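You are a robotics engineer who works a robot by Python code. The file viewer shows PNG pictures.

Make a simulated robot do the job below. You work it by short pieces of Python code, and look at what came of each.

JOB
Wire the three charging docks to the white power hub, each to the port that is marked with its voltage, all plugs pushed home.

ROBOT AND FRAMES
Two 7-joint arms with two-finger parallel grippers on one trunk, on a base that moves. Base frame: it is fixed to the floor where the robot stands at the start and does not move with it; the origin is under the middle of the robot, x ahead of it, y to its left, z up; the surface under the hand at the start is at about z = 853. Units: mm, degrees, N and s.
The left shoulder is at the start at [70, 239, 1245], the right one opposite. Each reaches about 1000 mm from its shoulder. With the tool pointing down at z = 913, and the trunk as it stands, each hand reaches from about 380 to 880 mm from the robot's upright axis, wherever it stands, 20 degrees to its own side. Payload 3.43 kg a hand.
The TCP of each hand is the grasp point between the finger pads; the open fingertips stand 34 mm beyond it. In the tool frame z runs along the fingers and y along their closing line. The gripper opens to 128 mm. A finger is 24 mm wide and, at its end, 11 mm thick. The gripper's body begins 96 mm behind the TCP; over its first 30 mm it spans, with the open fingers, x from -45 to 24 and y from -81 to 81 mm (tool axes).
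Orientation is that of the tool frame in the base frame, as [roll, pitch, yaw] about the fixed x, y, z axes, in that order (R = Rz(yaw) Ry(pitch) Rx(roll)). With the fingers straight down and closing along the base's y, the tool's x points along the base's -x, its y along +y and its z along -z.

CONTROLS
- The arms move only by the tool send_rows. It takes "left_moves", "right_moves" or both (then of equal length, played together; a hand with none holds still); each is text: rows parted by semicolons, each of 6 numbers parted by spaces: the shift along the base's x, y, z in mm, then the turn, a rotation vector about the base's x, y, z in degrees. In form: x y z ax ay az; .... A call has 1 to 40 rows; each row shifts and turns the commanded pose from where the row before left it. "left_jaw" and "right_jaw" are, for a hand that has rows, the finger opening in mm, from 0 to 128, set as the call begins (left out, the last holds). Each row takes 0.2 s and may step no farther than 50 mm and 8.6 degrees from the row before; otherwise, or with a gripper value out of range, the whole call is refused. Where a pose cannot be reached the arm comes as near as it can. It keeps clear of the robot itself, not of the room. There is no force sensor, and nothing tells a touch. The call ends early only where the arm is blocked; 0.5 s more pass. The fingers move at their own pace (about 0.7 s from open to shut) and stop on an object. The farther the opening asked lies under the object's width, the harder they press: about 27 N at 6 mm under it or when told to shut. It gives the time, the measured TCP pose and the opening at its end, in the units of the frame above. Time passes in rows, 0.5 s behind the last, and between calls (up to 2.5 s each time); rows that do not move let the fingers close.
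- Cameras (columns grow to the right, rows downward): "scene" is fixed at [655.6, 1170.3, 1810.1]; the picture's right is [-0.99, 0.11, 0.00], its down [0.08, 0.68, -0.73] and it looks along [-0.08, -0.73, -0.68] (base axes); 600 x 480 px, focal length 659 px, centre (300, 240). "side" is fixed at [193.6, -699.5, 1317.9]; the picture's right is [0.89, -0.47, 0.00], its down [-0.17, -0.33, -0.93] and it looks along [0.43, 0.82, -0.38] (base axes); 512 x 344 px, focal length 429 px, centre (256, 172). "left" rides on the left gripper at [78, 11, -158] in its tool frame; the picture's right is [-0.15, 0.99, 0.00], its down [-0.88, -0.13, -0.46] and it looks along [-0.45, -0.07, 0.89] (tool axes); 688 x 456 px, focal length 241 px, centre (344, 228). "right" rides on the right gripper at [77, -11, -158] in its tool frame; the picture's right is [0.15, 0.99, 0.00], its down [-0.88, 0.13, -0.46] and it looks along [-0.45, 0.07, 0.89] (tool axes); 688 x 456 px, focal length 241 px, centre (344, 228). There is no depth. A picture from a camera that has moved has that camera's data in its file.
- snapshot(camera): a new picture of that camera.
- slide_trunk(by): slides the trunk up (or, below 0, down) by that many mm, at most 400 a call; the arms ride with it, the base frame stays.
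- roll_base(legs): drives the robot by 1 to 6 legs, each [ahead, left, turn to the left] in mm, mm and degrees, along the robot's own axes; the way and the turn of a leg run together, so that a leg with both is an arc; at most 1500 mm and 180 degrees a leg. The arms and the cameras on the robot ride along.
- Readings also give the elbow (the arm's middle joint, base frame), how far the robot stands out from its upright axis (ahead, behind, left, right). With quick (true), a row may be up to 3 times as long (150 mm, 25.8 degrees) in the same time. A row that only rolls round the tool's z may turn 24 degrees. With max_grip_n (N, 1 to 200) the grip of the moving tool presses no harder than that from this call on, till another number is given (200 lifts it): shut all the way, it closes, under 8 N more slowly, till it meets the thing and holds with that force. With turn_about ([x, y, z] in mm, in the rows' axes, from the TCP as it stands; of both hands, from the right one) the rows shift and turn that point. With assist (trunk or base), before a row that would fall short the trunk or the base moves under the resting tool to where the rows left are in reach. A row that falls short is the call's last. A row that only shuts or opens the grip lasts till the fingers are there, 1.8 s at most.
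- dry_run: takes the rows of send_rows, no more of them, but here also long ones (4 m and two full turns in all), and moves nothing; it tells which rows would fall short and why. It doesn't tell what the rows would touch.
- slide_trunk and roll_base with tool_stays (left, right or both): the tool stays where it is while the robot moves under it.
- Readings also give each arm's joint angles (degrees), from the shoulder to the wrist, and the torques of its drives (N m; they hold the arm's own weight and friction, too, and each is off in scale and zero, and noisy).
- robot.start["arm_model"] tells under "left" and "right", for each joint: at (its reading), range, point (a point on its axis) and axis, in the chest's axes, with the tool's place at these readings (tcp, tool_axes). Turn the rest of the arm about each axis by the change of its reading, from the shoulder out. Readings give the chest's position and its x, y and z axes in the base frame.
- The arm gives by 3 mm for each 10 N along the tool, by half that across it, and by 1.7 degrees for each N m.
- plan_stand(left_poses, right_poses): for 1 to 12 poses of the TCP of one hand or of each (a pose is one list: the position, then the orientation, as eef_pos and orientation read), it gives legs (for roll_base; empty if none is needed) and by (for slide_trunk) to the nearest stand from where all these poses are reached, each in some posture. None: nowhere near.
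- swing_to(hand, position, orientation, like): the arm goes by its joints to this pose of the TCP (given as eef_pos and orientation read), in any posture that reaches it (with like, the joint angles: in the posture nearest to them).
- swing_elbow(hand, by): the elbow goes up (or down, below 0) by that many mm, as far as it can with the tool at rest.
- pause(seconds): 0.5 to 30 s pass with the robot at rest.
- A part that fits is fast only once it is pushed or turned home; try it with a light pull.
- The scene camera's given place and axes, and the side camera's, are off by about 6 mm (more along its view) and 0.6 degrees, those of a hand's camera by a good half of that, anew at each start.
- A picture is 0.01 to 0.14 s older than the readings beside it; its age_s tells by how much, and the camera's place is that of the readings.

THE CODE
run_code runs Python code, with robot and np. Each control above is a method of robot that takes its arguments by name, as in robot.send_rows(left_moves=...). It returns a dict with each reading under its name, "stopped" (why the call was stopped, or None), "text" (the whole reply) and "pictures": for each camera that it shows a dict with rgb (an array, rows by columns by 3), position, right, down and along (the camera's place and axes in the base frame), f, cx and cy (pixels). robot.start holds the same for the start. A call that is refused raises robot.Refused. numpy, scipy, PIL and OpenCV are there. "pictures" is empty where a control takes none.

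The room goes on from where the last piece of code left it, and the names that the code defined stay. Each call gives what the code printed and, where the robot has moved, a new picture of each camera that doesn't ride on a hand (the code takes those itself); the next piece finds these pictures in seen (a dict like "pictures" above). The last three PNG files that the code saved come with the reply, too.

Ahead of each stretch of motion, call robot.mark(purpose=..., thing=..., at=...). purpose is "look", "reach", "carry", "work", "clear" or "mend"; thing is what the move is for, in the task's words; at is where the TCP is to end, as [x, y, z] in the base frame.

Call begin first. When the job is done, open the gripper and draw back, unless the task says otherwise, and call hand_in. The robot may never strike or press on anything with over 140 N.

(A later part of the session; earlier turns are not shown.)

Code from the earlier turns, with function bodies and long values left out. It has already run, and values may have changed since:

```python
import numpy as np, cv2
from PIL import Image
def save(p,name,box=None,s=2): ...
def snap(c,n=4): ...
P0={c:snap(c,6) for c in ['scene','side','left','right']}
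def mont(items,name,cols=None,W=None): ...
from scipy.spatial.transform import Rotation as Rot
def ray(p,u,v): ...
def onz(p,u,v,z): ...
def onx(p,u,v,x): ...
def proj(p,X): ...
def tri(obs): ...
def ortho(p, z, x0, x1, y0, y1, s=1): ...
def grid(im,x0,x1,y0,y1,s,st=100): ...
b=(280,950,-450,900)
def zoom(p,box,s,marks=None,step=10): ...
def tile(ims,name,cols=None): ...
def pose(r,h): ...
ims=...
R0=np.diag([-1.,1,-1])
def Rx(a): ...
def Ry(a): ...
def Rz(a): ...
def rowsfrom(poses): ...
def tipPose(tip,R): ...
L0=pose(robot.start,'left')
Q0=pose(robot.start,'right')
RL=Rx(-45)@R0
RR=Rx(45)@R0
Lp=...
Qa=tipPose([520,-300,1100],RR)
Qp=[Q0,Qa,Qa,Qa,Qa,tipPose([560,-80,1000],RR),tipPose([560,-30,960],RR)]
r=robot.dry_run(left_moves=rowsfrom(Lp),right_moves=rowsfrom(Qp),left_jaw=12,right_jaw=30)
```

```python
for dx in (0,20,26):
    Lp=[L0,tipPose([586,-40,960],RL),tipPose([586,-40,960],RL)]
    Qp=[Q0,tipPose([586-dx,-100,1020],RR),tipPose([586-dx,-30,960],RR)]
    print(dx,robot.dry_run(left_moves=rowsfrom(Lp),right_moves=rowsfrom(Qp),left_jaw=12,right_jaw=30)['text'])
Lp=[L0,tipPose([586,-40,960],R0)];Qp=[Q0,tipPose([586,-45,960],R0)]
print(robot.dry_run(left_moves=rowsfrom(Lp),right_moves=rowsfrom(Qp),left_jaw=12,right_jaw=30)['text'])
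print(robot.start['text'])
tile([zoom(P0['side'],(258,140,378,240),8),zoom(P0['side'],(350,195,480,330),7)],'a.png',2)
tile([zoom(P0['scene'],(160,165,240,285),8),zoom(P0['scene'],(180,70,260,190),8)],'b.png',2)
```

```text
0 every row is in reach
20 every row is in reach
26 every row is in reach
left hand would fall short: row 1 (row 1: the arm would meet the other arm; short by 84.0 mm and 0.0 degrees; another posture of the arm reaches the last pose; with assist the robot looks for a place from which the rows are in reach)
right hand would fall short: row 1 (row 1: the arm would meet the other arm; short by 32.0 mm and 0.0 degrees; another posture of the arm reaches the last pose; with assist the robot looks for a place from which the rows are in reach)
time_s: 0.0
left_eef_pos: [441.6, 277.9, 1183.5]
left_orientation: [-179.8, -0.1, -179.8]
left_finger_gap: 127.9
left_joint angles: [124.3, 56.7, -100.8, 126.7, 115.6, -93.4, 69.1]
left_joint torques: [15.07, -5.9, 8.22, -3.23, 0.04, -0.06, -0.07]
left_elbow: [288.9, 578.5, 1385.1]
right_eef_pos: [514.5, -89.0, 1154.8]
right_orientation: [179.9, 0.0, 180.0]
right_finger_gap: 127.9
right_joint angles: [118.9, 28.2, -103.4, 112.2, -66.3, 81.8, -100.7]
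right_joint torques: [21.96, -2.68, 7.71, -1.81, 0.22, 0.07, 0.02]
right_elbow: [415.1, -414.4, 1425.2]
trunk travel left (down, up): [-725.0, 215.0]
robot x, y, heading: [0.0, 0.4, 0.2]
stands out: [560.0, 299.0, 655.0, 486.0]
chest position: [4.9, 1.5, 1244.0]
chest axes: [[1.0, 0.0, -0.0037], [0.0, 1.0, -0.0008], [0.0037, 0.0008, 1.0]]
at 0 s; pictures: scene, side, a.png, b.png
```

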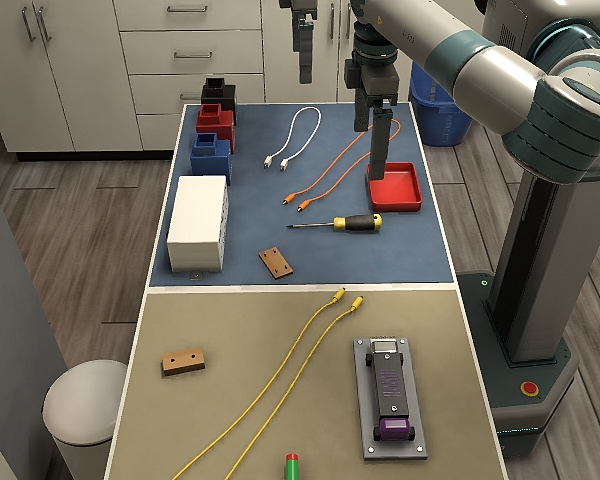

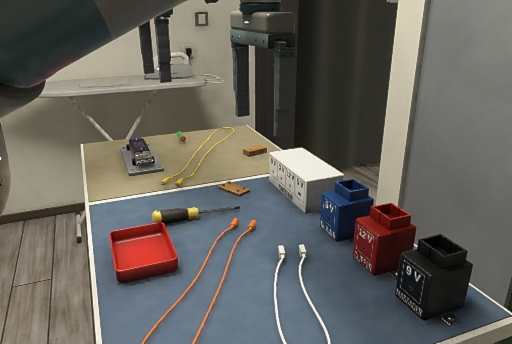

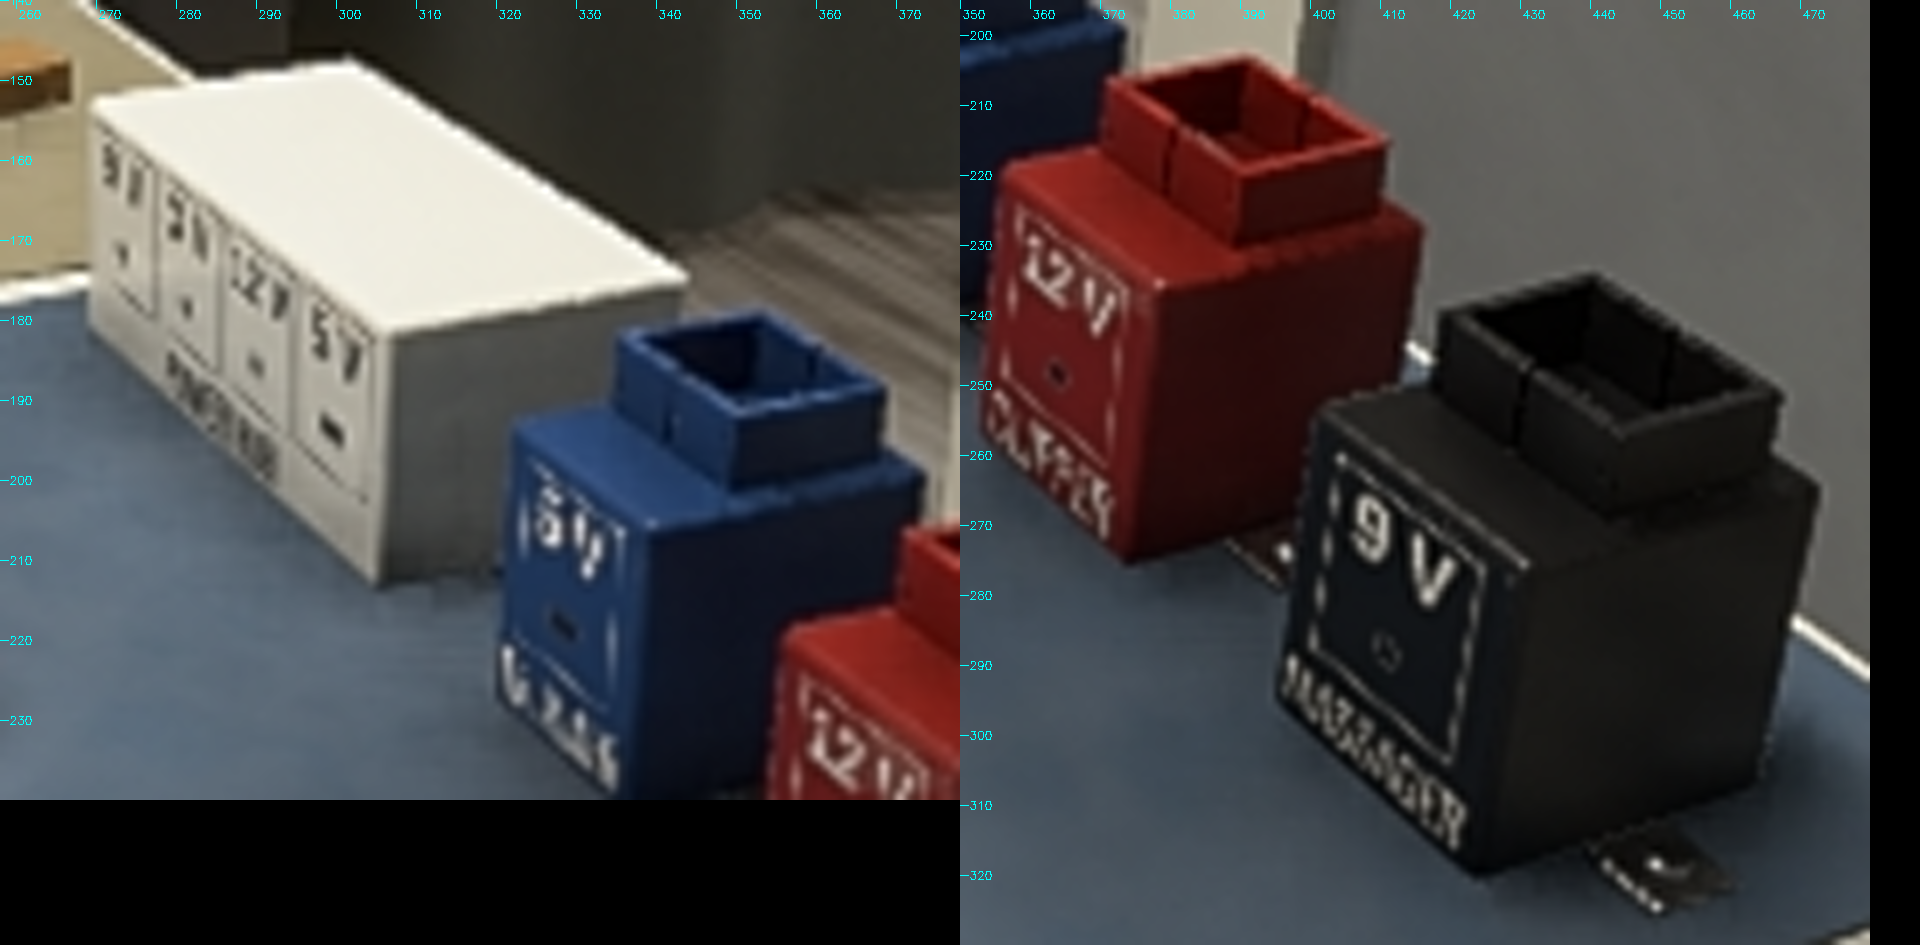

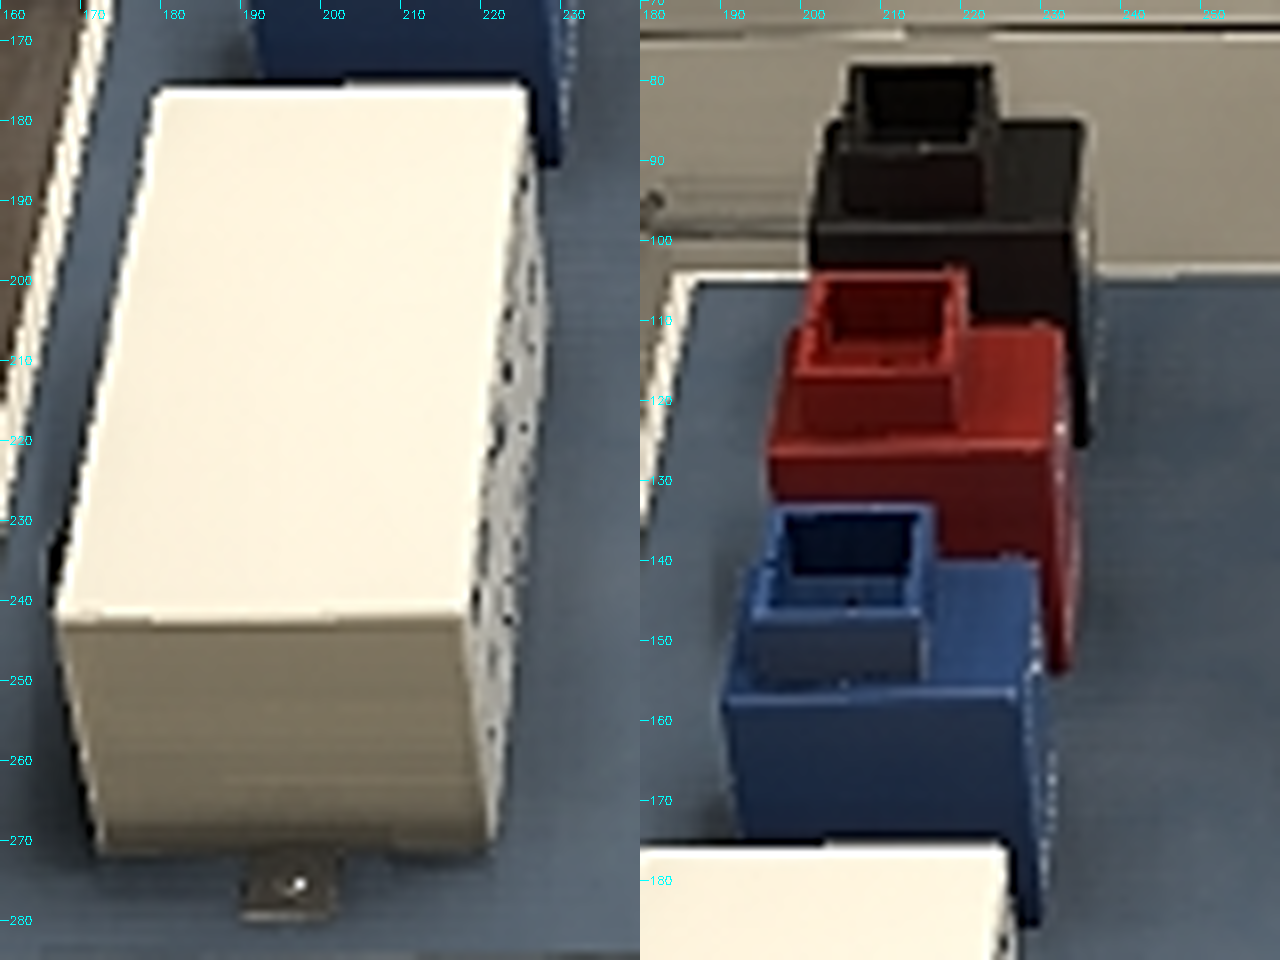

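```python
from scipy.optimize import least_squares
V={}   # views
def addview(name,cam,p,r=None):
    V[name]=dict(cam=cam,p=p,r=r)
for c in P0: addview(c+'0',c,P0[c],robot.start)
OBS={}  # (view,point)->(u,v,sigma)
def ob(v,d,s=0.5):
    for k,uv in d.items(): OBS[(v,k)]=(uv[0],uv[1],s)
ob('side0',dict(Htfl=(269.0,152.5),Htfr=(306.25,181.6),Htbl=(302,147.5),Htbr=(344.25,174.5),Hbfl=(269,180.75),Hbfr=(305.4,213.5)),.6)
ob('side0',dict(S9=(273.25,171.75),S3=(281.25,178.5),S12=(289.9,185.9),S5=(299.5,193.75),D5=(328.4,217.9),D12=(363.9,248.3),D9=(410.9,287.9)),.3)
ob('scene0',dict(Htfl=(218.4,242.1),Htbl=(167,242.5),Htfr=(225.75,175.9),Htbr=(179.6,176.1),Hbfl=(221.75,271.4)),.6)
ob('left0',dict(Hbfr=(258.3,269.7),Hbfl=(342.5,266.6),Htfr=(245.8,292.4),Htfl=(343,288.2)),.7)
ob('left0',dict(S5=(265,279),S12=(286.3,278),S3=(307.7,277),S9=(329.2,276.2)),.3)
ob('right0',dict(D12=(279.7,228),D5=(341.7,241.2)),.3)
def patch(p,c,r,s=1):
    return ortho(p,c[2],c[0]-r,c[0]+r,c[1]-r,c[1]+r,s).astype(np.float32)
def match(pref,c,r,p,sr=22,s=2,blur=1.5):
    T=cv2.GaussianBlur(patch(pref,c,r,s),(0,0),blur*s); I=cv2.GaussianBlur(patch(p,c,r+sr,s),(0,0),blur*s)
    M=cv2.matchTemplate(I,T,cv2.TM_CCOEFF_NORMED); i,j=np.unravel_index(M.argmax(),M.shape)
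    if not(0<i<M.shape[0]-1 and 0<j<M.shape[1]-1): return None,0
    di=.5*(M[i-1,j]-M[i+1,j])/(M[i-1,j]-2*M[i,j]+M[i+1,j]); dj=.5*(M[i,j-1]-M[i,j+1])/(M[i,j-1]-2*M[i,j]+M[i,j+1])
    return np.array([c[0]-((i+di)/s-sr),c[1]-((j+dj)/s-sr),c[2]]),M[i,j]
b=(130,950,-480,900)
for c in ['scene','left','side']:
    Image.fromarray(grid(ortho(P0[c],854,*b),*b,1)).save(c+'_o.png')
```

```text
at 0 s; pictures: scene_o.png, left_o.png, side_o.png
```

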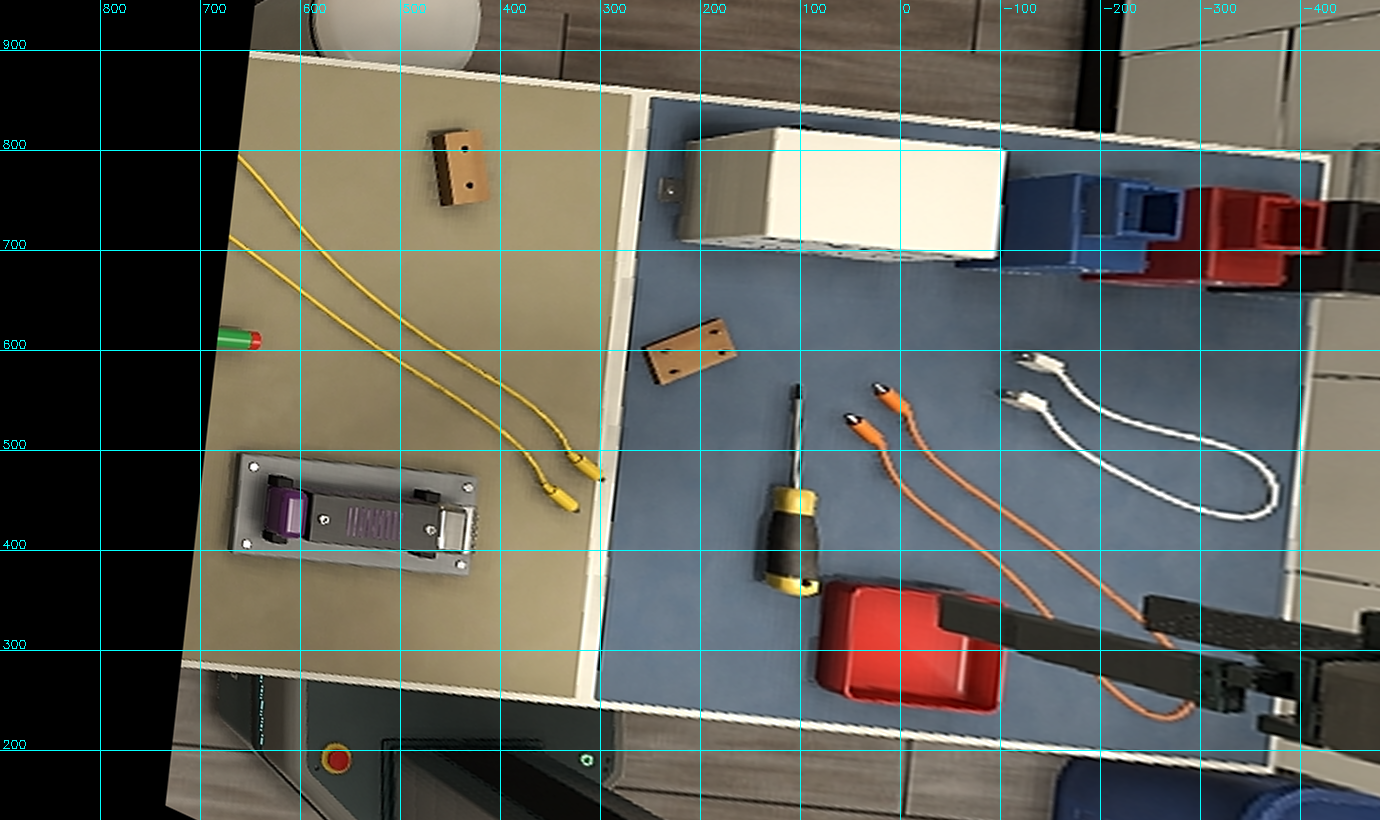

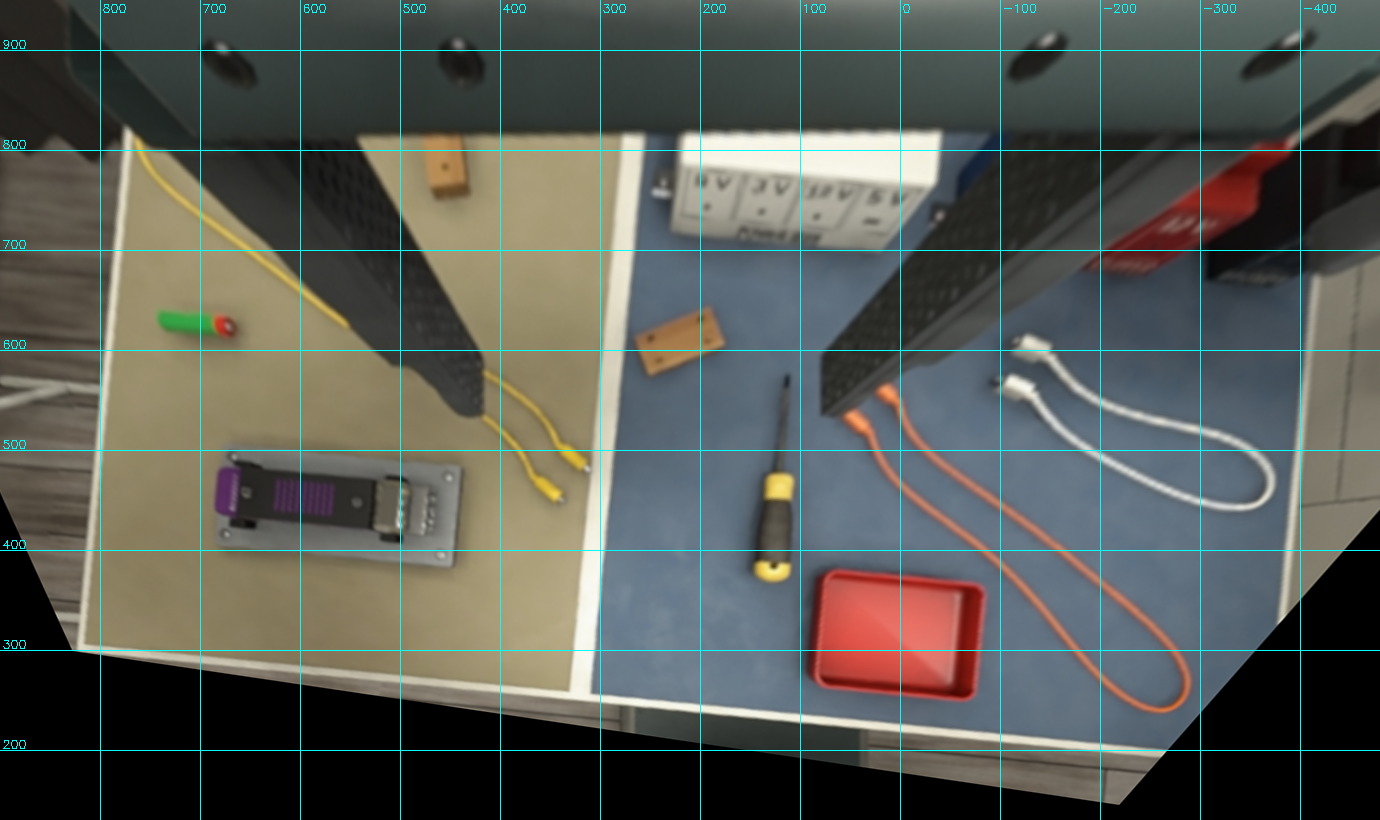

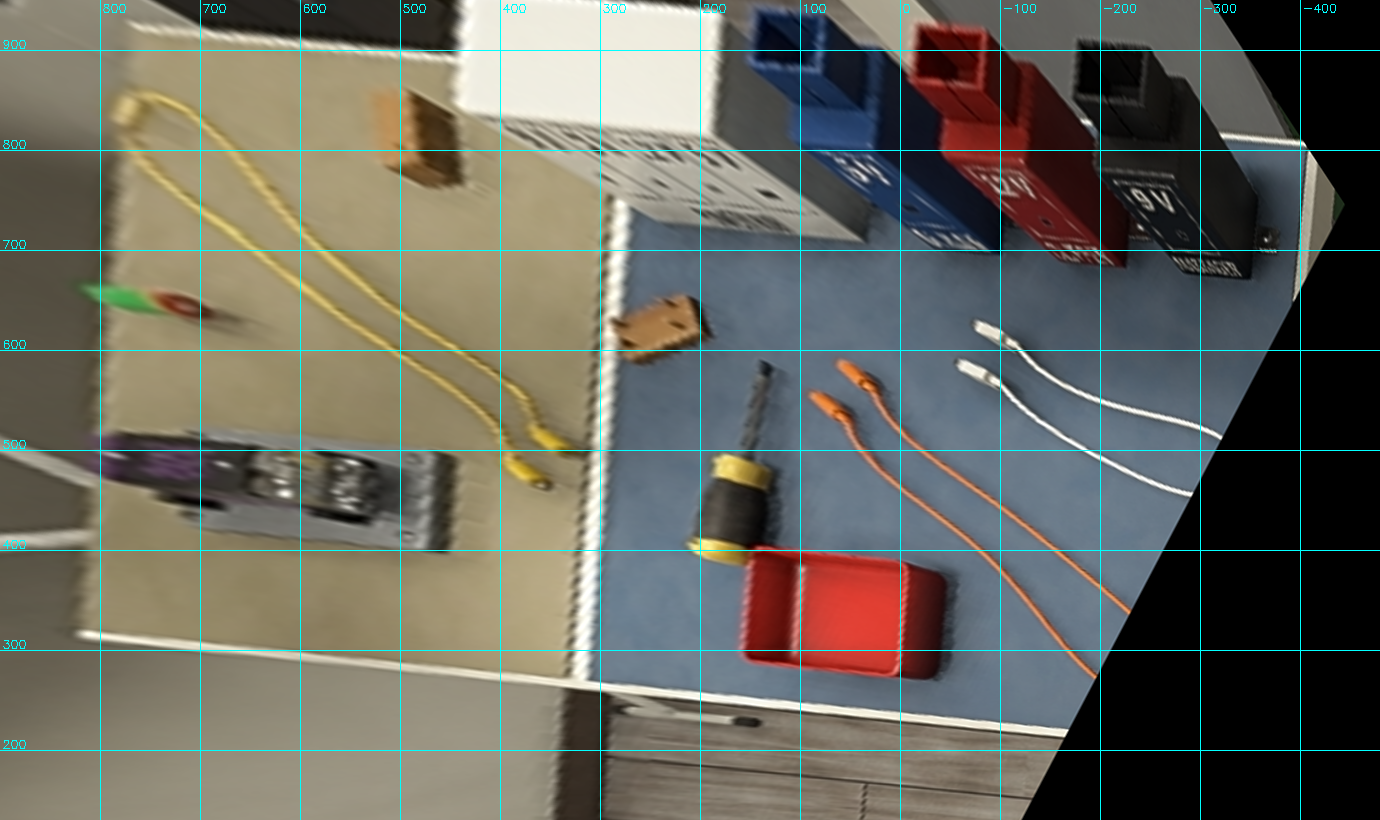

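```python
LM={'plate':((603,218,859),48,'left0',['scene0','right0','side0']),
'stripeN':((258,320,854),25,'left0',['scene0','right0','side0']),
'wloop':((470,-345,856),42,'left0',['scene0','right0']),
'oloop':((255,-262,856),24,'left0',['scene0']),
'sdtip':((566,113,857),16,'left0',['scene0','right0','side0']),
'scr1':((472,451,863),9,'left0',['scene0','right0']),
'scr2':((395,459,863),9,'left0',['scene0','right0']),
'cornNL':((305,812,854),14,'left0',['side0']),
'ybend':((480,350,858),40,'left0',['scene0','right0','side0']),
'obend':((530,25,858),40,'right0',['scene0','side0']),
'wbend':((570,-130,858),45,'right0',['scene0','side0','left0']),
'cornFL':((895,760,854),14,'right0',['side0']),
'cornFR':((790,-420,854),10,'scene0',['side0']),
}
for k,(c,r,ref,oth) in LM.items():
    c=np.array(c,float); OBS[(ref,k)]=(*proj(V[ref]['p'],c),.6)
    for o in oth:
        X,sc=match(V[ref]['p'],c,r,V[o]['p'],sr=32)
        print(k,o,None if X is None else X-c,round(float(sc),2))
        if X is not None and sc>.6: OBS[(o,k)]=(*proj(V[o]['p'],X),.6)
```

```text
plate scene0 [-8.03 -8.83  0.  ] 0.88
plate right0 [-5.7   7.81  0.  ] 0.92
plate side0 [15.13  1.4   0.  ] 0.69
stripeN scene0 [-5.82 -4.37  0.  ] 0.95
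stripeN right0 [-3.26  4.93  0.  ] 0.89
stripeN side0 [12.07 -0.17  0.  ] 0.91
wloop scene0 [-9.   -2.96  0.  ] 0.86
wloop right0 [-4.39 18.63  0.  ] 0.89
oloop scene0 [-8.01 -4.38  0.  ] 0.31
sdtip scene0 [-7.6  -7.22  0.  ] 0.87
sdtip right0 [-5.58  8.11  0.  ] 0.87
sdtip side0 [10.42 12.14  0.  ] 0.84
scr1 scene0 [-6.08 -9.52  0.  ] 0.9
scr1 right0 [-4.49  8.55  0.  ] 0.68
scr2 scene0 [-6.62 -9.99  0.  ] 0.85
scr2 right0 [ 0.68 24.13  0.  ] 0.71
cornNL side0 [11.44 -9.72  0.  ] 0.78
ybend scene0 [-4.22 -5.84  0.  ] 0.69
ybend right0 [-4.9   9.54  0.  ] 0.76
ybend side0 [14.41 16.53  0.  ] 0.54
obend scene0 [ -4.64 -19.92   0.  ] 0.79
obend side0 [16.98  5.52  0.  ] 0.81
wbend scene0 [ -5.95 -25.52   0.  ] 0.85
wbend side0 [20.44 12.56  0.  ] 0.87
wbend left0 [  7.22 -17.22   0.  ] 0.82
cornFL side0 [20.54 -3.33  0.  ] 0.61
cornFR side0 None 0.0
at 0 s; pictures: none, as the robot has not moved
```

```python
for k in [('right0','scr2')]: OBS.pop(k,None)
OBS.pop(('left0','oloop'),None)
def camR(p): 
    M=np.stack([p['right'],p['down'],p['along']],1); return Rot.from_matrix(M).as_matrix()
MOUNT={}
for h,pos in (('left',[78,11,-158]),('right',[77,-11,-158])):
    t,R=pose(robot.start,h); MOUNT[h]=(np.array(pos,float),R.T@camR(P0[h]))
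FING=[] # cam, tool point (without gap offset), uv
for uv,x,y in (((261.8,207),12,-1),((269,230.3),-12,-1),((418,185.5),12,1),((417.8,209.5),-12,1)): FING.append(('left',x,y,127.9,uv))
for uv,x,y in (((266,180.5),12,-1),((266.3,206),-12,-1),((420.2,202.8),12,1),((413,226.5),-12,1)): FING.append(('right',x,y,127.9,uv))
ZP={'stripeN':(853.5,1.5),'cornNL':(853.5,1.5),'cornFL':(853.5,1.5),'wloop':(855.5,1.5),'Hbfl':(853,1.5),'Hbfr':(853,1.5)}
CAMS=['scene','side','left','right']
def corr(p,c6,n6=None,fs=1):
    R=camR(p); t=p['position']+R@c6[:3]; R=R@Rot.from_rotvec(c6[3:6],degrees=True).as_matrix()
    q=dict(p); q.update(position=t,right=R[:,0],down=R[:,1],along=R[:,2],f=p['f']*fs); return q
def BA(useF=True,verbose=True):
    pts=sorted({k for v,k in OBS if sum(1 for vv,kk in OBS if kk==k)>1})
    X0=np.array([tri([(V[v]['p'],*OBS[(v,kk)][:2]) for v,kk in OBS if kk==k])[0] for k in pts])
    def un(x): return {c:x[7*i:7*i+7] for i,c in enumerate(CAMS)},x[28:30],dict(zip(pts,x[30:].reshape(-1,3)))
    def res(x,lab=False):
        C,g,X=un(x); out=[];L=[]
        PV={v:corr(V[v]['p'],C[V[v]['cam']],fs=1+C[V[v]['cam']][6]/100) for v in V}
        for (v,k),(u,w,s) in OBS.items():
            if k in X: e=proj(PV[v],X[k])-[u,w]; out+=list(e/s); L.append((v,k,e))
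        if useF:
          for h,xx,sy,gap,uv in FING:
            m=MOUNT[h]; p=dict(position=m[0],right=m[1][:,0],down=m[1][:,1],along=m[1][:,2],f=241.2,cx=344,cy=228)
            e=proj(corr(p,C[h],fs=1+C[h][6]/100),[xx*(1+g[1]/12),sy*(gap/2+g[0]),34])-uv; out+=list(e/1.); L.append((h,'fing',e))
        for c in CAMS:
            k=1 if c in('scene','side') else .6
            out+=list(C[c]/np.array([4*k,4*k,8*k,.4*k,.4*k,.4*k,.3]))
        out+=list(g/[1,1])
        for k,(z,s) in ZP.items():
            if k in X: out.append((X[k][2]-z)/s)
        return L if lab else np.array(out)
    s=least_squares(res,np.r_[np.zeros(30),X0.ravel()],loss='soft_l1',f_scale=2)
    C,g,X=un(s.x)
    if verbose:
        for c in C: print(c,C[c])
        print('g',g,'cost',s.cost)
        for v,k,e in res(s.x,True):
            if abs(e).max()>.9: print(v,k,e)
    return C,X
C,X=BA()
for k in X: print(k,X[k])
C2,X2=BA(False)
```

```text
scene [-0.29  2.59  0.89 -0.32 -0.13 -0.21  0.01]
side [-2.82  3.56 -1.89  0.01 -0.45  0.37  0.03]
left [ 2.42 -0.19  4.85  0.34  0.4   0.11  0.08]
right [ 1.47  1.62  1.78 -0.09 -0.12  0.01  0.13]
g [ 0.43 -0.93] cost 20.555876465479322
side0 plate [-2.5 -0.6]
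D12 [ 669.65 -193.76  892.71]
D5 [681.4  -69.84 893.58]
Hbfl [712.81 238.22 854.19]
Hbfr [693.73  31.65 853.59]
Htbl [810.61 229.91 936.57]
Htbr [791.71  22.29 935.71]
Htfl [712.32 239.23 935.96]
Htfr [692.76  30.64 935.06]
S12 [698.99 109.26 892.72]
S3 [703.62 158.72 892.75]
S5 [694.64  59.8  892.85]
S9 [708.52 208.2  892.7 ]
cornFL [898.3  757.75 853.44]
cornNL [304.1  818.4  853.14]
obend [532.14  24.93 860.78]
plate [600.29 224.39 859.22]
scr1 [470.72 454.42 865.86]
scr2 [394.35 462.17 867.06]
sdtip [563.23 121.69 857.57]
stripeN [258.59 325.5  852.76]
wbend [ 571.22 -127.82  864.39]
wloop [ 468.65 -325.27  855.88]
ybend [479.04 356.47 859.44]
scene [-0.32  2.21  0.65 -0.26 -0.11 -0.19  0.01]
side [-2.31  3.63 -5.07 -0.03 -0.42  0.37 -0.01]
left [ 0.55 -1.4   3.87  0.23  0.34  0.12  0.11]
right [-0.98  1.7   0.78 -0.   -0.18  0.02  0.09]
g [-0. -0.] cost 17.688102937297252
side0 plate [-2.51 -0.56]
at 0 s; pictures: none, as the robot has not moved
```

```python
def cal(p,cam): return corr(p,C[cam],fs=1+C[cam][6]/100)
pr,pl,ps,pd=[cal(P0[c],c) for c in('right','left','scene','side')]
for nm,R_,L_ in (('B',[(211,183),(240,148),(330,262),(354,217)],[(155,208),(165,178),(285,240),(292,203)]),('A',[(106,360),(133,326),(222,432),(245,392)],[(162,365),(170,333),(295,393),(300,355)])):
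    for a,b_ in zip(R_,L_):
        print(nm,*tri([(pr,310+a[0]/10,155+a[1]/10),(pl,160+b_[0]/10,210+b_[1]/10)]))
def boxedges(c,R,lo,hi):
    P=np.array([[x,y,z] for x in(lo[0],hi[0]) for y in(lo[1],hi[1]) for z in(lo[2],hi[2])],float)@R.T+c
    return [(P[i],P[j]) for i in range(8) for j in range(i) if bin(i^j).count('1')==1]
def draw(p,cen,half,s,edges=(),marks=None,col=(0,255,0),gain=1):
    uv=proj(p,cen) if len(cen)==3 else np.array(cen)
    H,W=p['rgb'].shape[:2]
    u0=int(np.clip(round(uv[0])-half,0,W-2*half)); v0=int(np.clip(round(uv[1])-half,0,H-2*half)); box=(u0,v0,u0+2*half,v0+2*half)
    q=p if gain==1 else dict(p,rgb=np.clip(p['rgb'].astype(float)*gain,0,255).astype(np.uint8))
    im=zoom(q,box,s,None if marks is None else proj(p,marks))
    for a,b_ in edges:
        A=(proj(p,a)-box[:2])*s; B=(proj(p,b_)-box[:2])*s
        cv2.line(im,tuple(int(round(x)) for x in A),tuple(int(round(x)) for x in B),col,1)
    return im
```

```text
B [ 554.9  -107.58  869.71] [array([0. , 0.3]), array([-0.1, -0.2])]
B [ 548.34 -103.04  868.59] [array([0. , 0.5]), array([-0.2, -0.4])]
B [566.85 -83.67 868.72] [array([0. , 0.3]), array([-0.1, -0.3])]
B [558.92 -80.27 866.09] [array([0. , 0.6]), array([-0.2, -0.5])]
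A [ 591.88 -123.25  870.59] [array([0. , 0.6]), array([-0.2, -0.4])]
A [ 584.9  -118.92  869.22] [array([0. , 0.6]), array([-0.2, -0.4])]
A [604.65 -99.54 867.18] [array([0. , 0.7]), array([-0.2, -0.6])]
A [596.59 -96.13 864.73] [array([0. , 0.6]), array([-0.2, -0.5])]
at 0 s; pictures: none, as the robot has not moved
```

```python
from scipy.interpolate import PchipInterpolator
CMD={'left':(L0[0].copy(),L0[1].copy()),'right':(Q0[0].copy(),Q0[1].copy())}
LAST=robot.start
def ease(n,k=2.0):
    t=np.arange(n)+.5; v=np.minimum(1,np.minimum(t,n-t)/k); s=np.r_[0,np.cumsum(v)]; return s/s[-1]
def mkpath(way,n=None,vmax=46,wmax=8.0,k=1.6):
    R_0=way[0][1]
    Y=np.array([np.r_[t,Rot.from_matrix(R@R_0.T).as_rotvec(degrees=True)] for t,R in way])
    d=[max(np.linalg.norm(b[:3]-a[:3])/vmax,np.linalg.norm(b[3:]-a[3:])/wmax,1e-4) for a,b in zip(Y[:-1],Y[1:])]
    S=np.r_[0,np.cumsum(d)]; f=PchipInterpolator(S,Y)
    ss=np.linspace(0,S[-1],400); Z=f(ss); dd=np.maximum(np.linalg.norm(np.diff(Z[:,:3],axis=0),axis=1)/vmax,np.linalg.norm(np.diff(Z[:,3:],axis=0),axis=1)/wmax)+1e-9
    cs=np.r_[0,np.cumsum(dd)]
    m=n or max(1,int(np.ceil(cs[-1])))
    while np.diff(ease(m,k)).max()*cs[-1]>1.0001: m+=1
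    Z=f(np.interp(ease(m,k)*cs[-1],cs,ss))
    return [(z[:3],Rot.from_rotvec(z[3:],degrees=True).as_matrix()@R_0) for z in Z]
LOG=[]
def go(left=None,right=None,lj=None,rj=None,dry=False,pre={},post=0,sync=True,grip=None,**kw):
    global LAST
    W={h:w for h,w in(('left',left),('right',right)) if w is not None}
    Pp={h:(mkpath([CMD[h]]+list(w),**kw) if len(w) else [CMD[h]]) for h,w in W.items()}
    if sync and len(Pp)==2 and not pre:
        n=max(len(p) for p in Pp.values())-1
        Pp={h:(mkpath([CMD[h]]+list(w),**dict(kw,n=n)) if len(w) else [CMD[h]]) for h,w in W.items()}
    Pp={h:[p[0]]*pre.get(h,0)+p for h,p in Pp.items()}
    n=max(max(len(p) for p in Pp.values())+post,2)
    Pp={h:p+[p[-1]]*(n-len(p)) for h,p in Pp.items()}
    a={h+'_moves':rowsfrom(p) for h,p in Pp.items()}
    if lj is not None: a['left_jaw']=lj
    if rj is not None: a['right_jaw']=rj
    if dry:
        r=robot.dry_run(**a); print(n-1,'rows:',r['text']); return r
    if grip is not None: a['max_grip_n']=grip
    r=robot.send_rows(**a); LAST=r
    for h,p in Pp.items(): CMD[h]=p[-1]
    LOG.append((dict(CMD),{k:v for k,v in r.items() if k!='pictures'}))
    print(n-1,'rows; t',r['time_s'],'stopped',r['stopped'])
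    rep(r); return r
def rep(r):
    for h in('left','right'):
        t,R=pose(r,h); print(' ',h,t,'err',t-CMD[h][0],Rot.from_matrix(R@CMD[h][1].T).as_rotvec(degrees=True),'gap',r[h+'_finger_gap'],'q',r[h+'_joint angles'])
YAW=-5.52
def dirv(a): return np.array([np.cos(np.radians(a)),np.sin(np.radians(a)),0])
fB=np.array([562.9,-82,853]); yB=64
hovB=tipPose(fB+5*dirv(yB)+[0,0,62],Rz(yB)@R0)
RRh=Rz(YAW)@Rx(45)@R0; RLh=Rz(YAW)@Rx(-45)@R0
stageR=tipPose([545,-235,1010],RRh)
midL=tipPose([530,40,1040],Rz(48)@R0)
go(left=[midL,hovB],right=[stageR],lj=30,rj=34,sync=False,dry=True)
```

```text
12 rows: every row is in reach
at 0 s; pictures: scene, side
```

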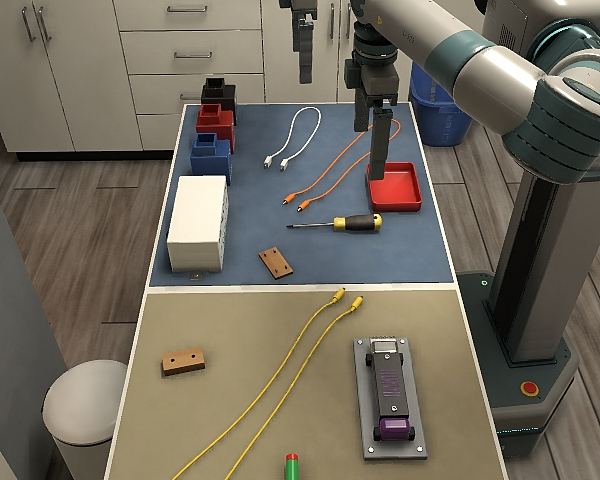

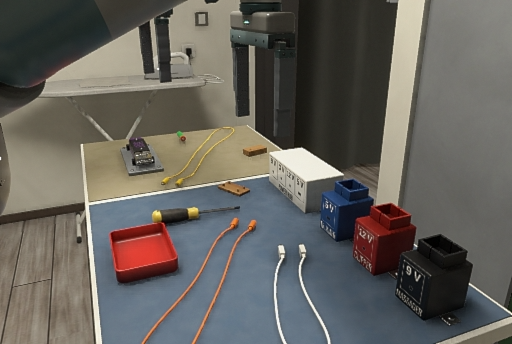

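```python
robot.mark(purpose='reach',thing='white lead, plug for the hub',at=hovB[0].tolist())
r=go(left=[midL,hovB],right=[stageR],lj=30,rj=34,sync=False,post=1)
print(r['text']); print(r['pictures'].keys())
def look(tag,cams=('left','right'),n=5):
    out={}
    for c in cams:
        p=snap(c,n); addview(c+tag,c,p,LAST); V[c+tag]['cmd']=dict(CMD); out[c]=p
        if c in CMD:
            m=MOUNT[c]; Rt=camR(p)@m[1].T; tt=p['position']-Rt@m[0]
            print(c,'cam-implied tcp',tt,'minus cmd',tt-CMD[c][0],Rot.from_matrix(Rt@CMD[c][1].T).as_rotvec(degrees=True))
    return out
P1=look('1')
for h in P1:
    t,R=pose(r,h); p=P1[h]; print(h,R.T@(p['position']-t),R.T@p['along'])
save(P1['left'],'l.png'); save(P1['right'],'r.png')
```

```text
13 rows; t 3.9 stopped None
  left [565.4 -79.1 951. ] err [ 0.31 -1.59  2.  ] [ 0.22  0.23 -0.3 ] gap 29.8 q [101.4, 2.4, -114.0, 90.6, 102.2, -66.9, 146.9]
  right [ 539.9 -261.2 1035.9] err [-2.79 -2.27  1.86] [-0.39  0.14 -0.18] gap 34.1 q [91.3, 69.3, -97.7, 112.2, -56.8, 52.9, -145.1]
time_s: 3.9
left_eef_pos: [565.4, -79.1, 951.0]
left_orientation: [179.7, 0.1, -116.3]
left_finger_gap: 29.8
left_joint angles: [101.4, 2.4, -114.0, 90.6, 102.2, -66.9, 146.9]
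left_joint torques: [26.12, 3.01, 9.11, -1.67, 0.09, -0.04, -0.08]
left_elbow: [491.9, 229.8, 1315.9]
right_eef_pos: [539.9, -261.2, 1035.9]
right_orientation: [135.4, -0.1, 174.3]
right_finger_gap: 34.1
right_joint angles: [91.3, 69.3, -97.7, 112.2, -56.8, 52.9, -145.1]
right_joint torques: [16.76, -2.21, 8.32, 1.62, 0.69, -0.53, 0.05]
right_elbow: [251.1, -627.5, 1243.3]
left joints allow a turn about the tool's z of: [320.0, -50.0]
right joints allow a turn about the tool's z of: [340.0, -30.0]
trunk travel left (down, up): [-725.0, 215.0]
robot x, y, heading: [0.0, 0.4, 0.2]
stands out: [635.0, 299.0, 310.0, 707.0]
chest position: [5.2, -1.5, 1243.9]
chest axes: [[1.0, 0.0, -0.004], [0.0, 1.0, 0.0019], [0.004, -0.0019, 1.0]]
dict_keys([])
left cam-implied tcp [565.94 -80.36 951.23] minus cmd [ 0.85 -2.85  2.23] [ 0.22  0.3  -0.33]
right cam-implied tcp [ 538.92 -260.54 1036.67] minus cmd [-3.77 -1.61  2.63] [-0.2   0.06 -0.2 ]
left [  78.8     9.83 -158.29] [-0.45 -0.07  0.89]
right [  78.2   -10.63 -158.04] [-0.45  0.07  0.89]
at 4 s; pictures: scene, side, l.png, r.png
```

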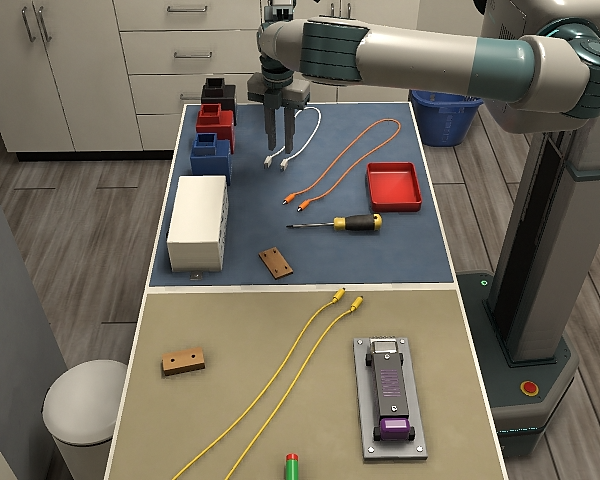

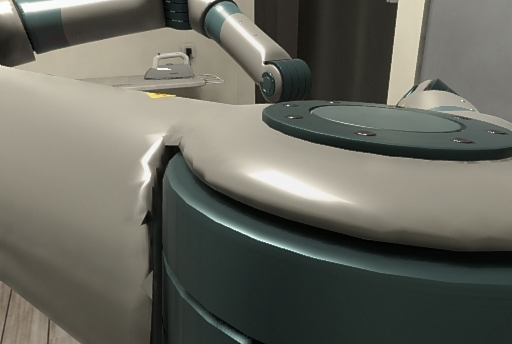

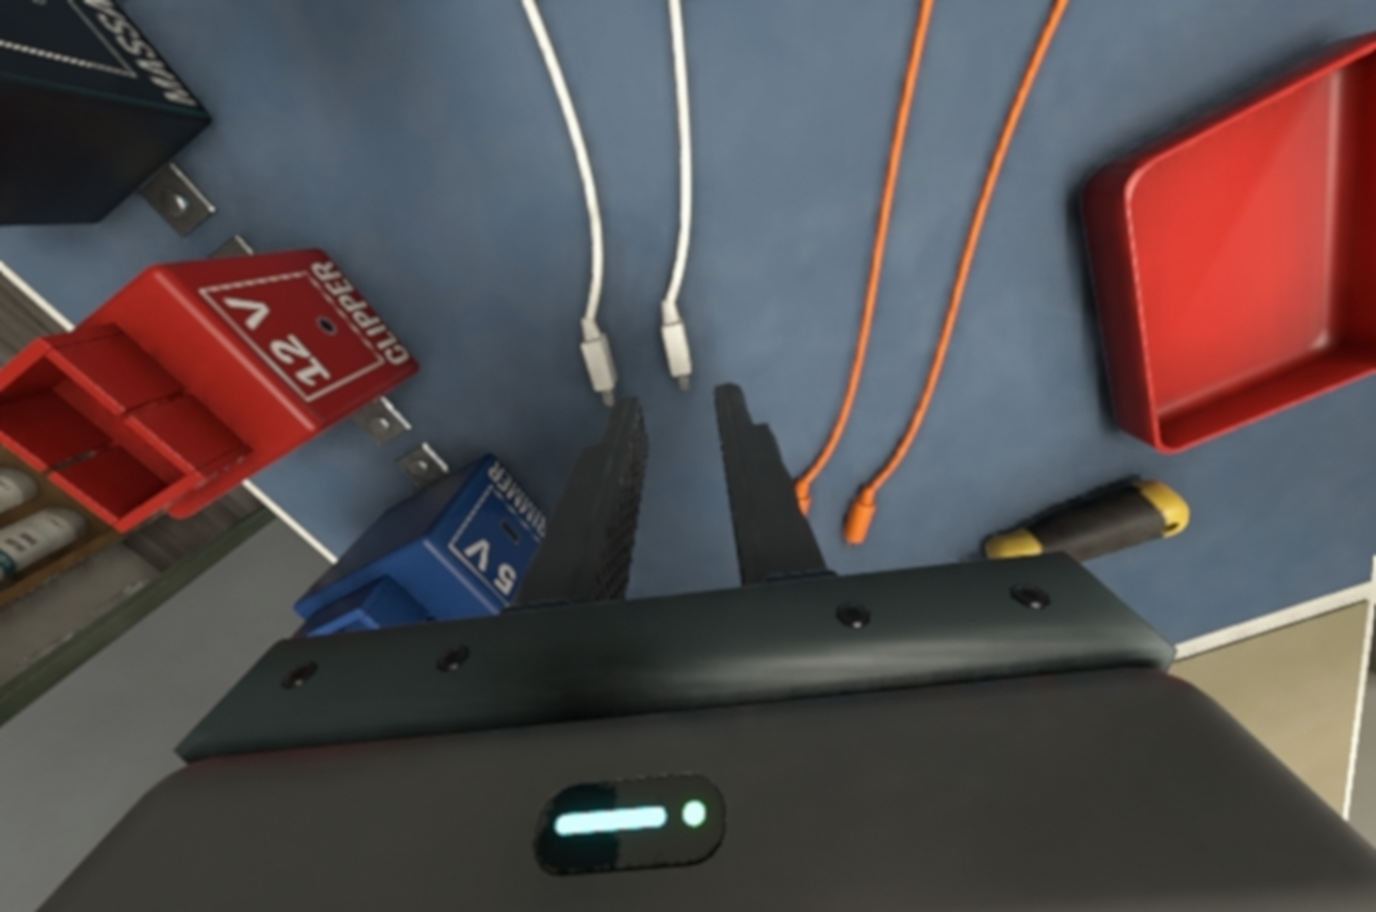

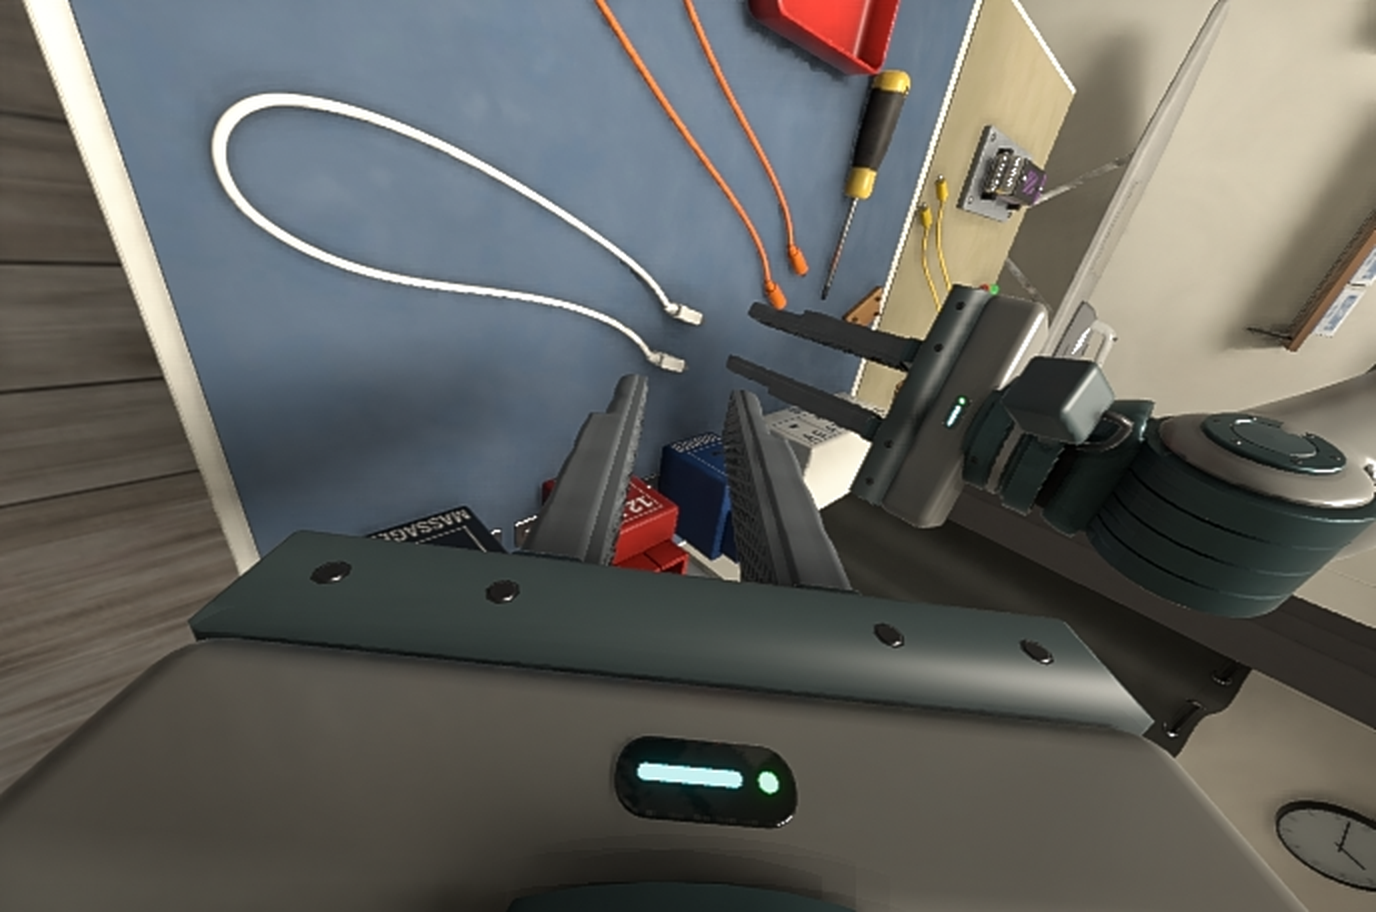

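```python
pl=cal(P1['left'],'left'); pr=cal(P1['right'],'right')
fA=np.array([600.6,-97.8,853]); yA=62
def usb(f,R,L=26.5,w=8.5,h=15,tl=8): return boxedges(f,R,(-L,-w/2,-h/2),(0,w/2,h/2))+boxedges(f,R,(0,-2.25,-6),(tl,2.25,6))
E=usb(fB+[0,0,7.5],Rz(yB))+usb(fA+[0,0,7.5],Rz(yA))
c=np.array([575,-100,860.])
tile([draw(pl,c,40,10),draw(pr,c,27,15),draw(pl,c,40,10,E),draw(pr,c,27,15,E)],'a.png',2)
mk=np.array([X[k] for k in('D5','D12','S5','S12','S3','S9')])
tile([draw(pl,X['D12'],40,9,marks=mk),draw(pl,X['D5'],40,9,marks=mk),draw(pr,X['S12'],40,9,marks=mk),draw(pl,(340,215),40,9)],'b.png',2)
```

```text
at 4 s; pictures: a.png, b.png
```

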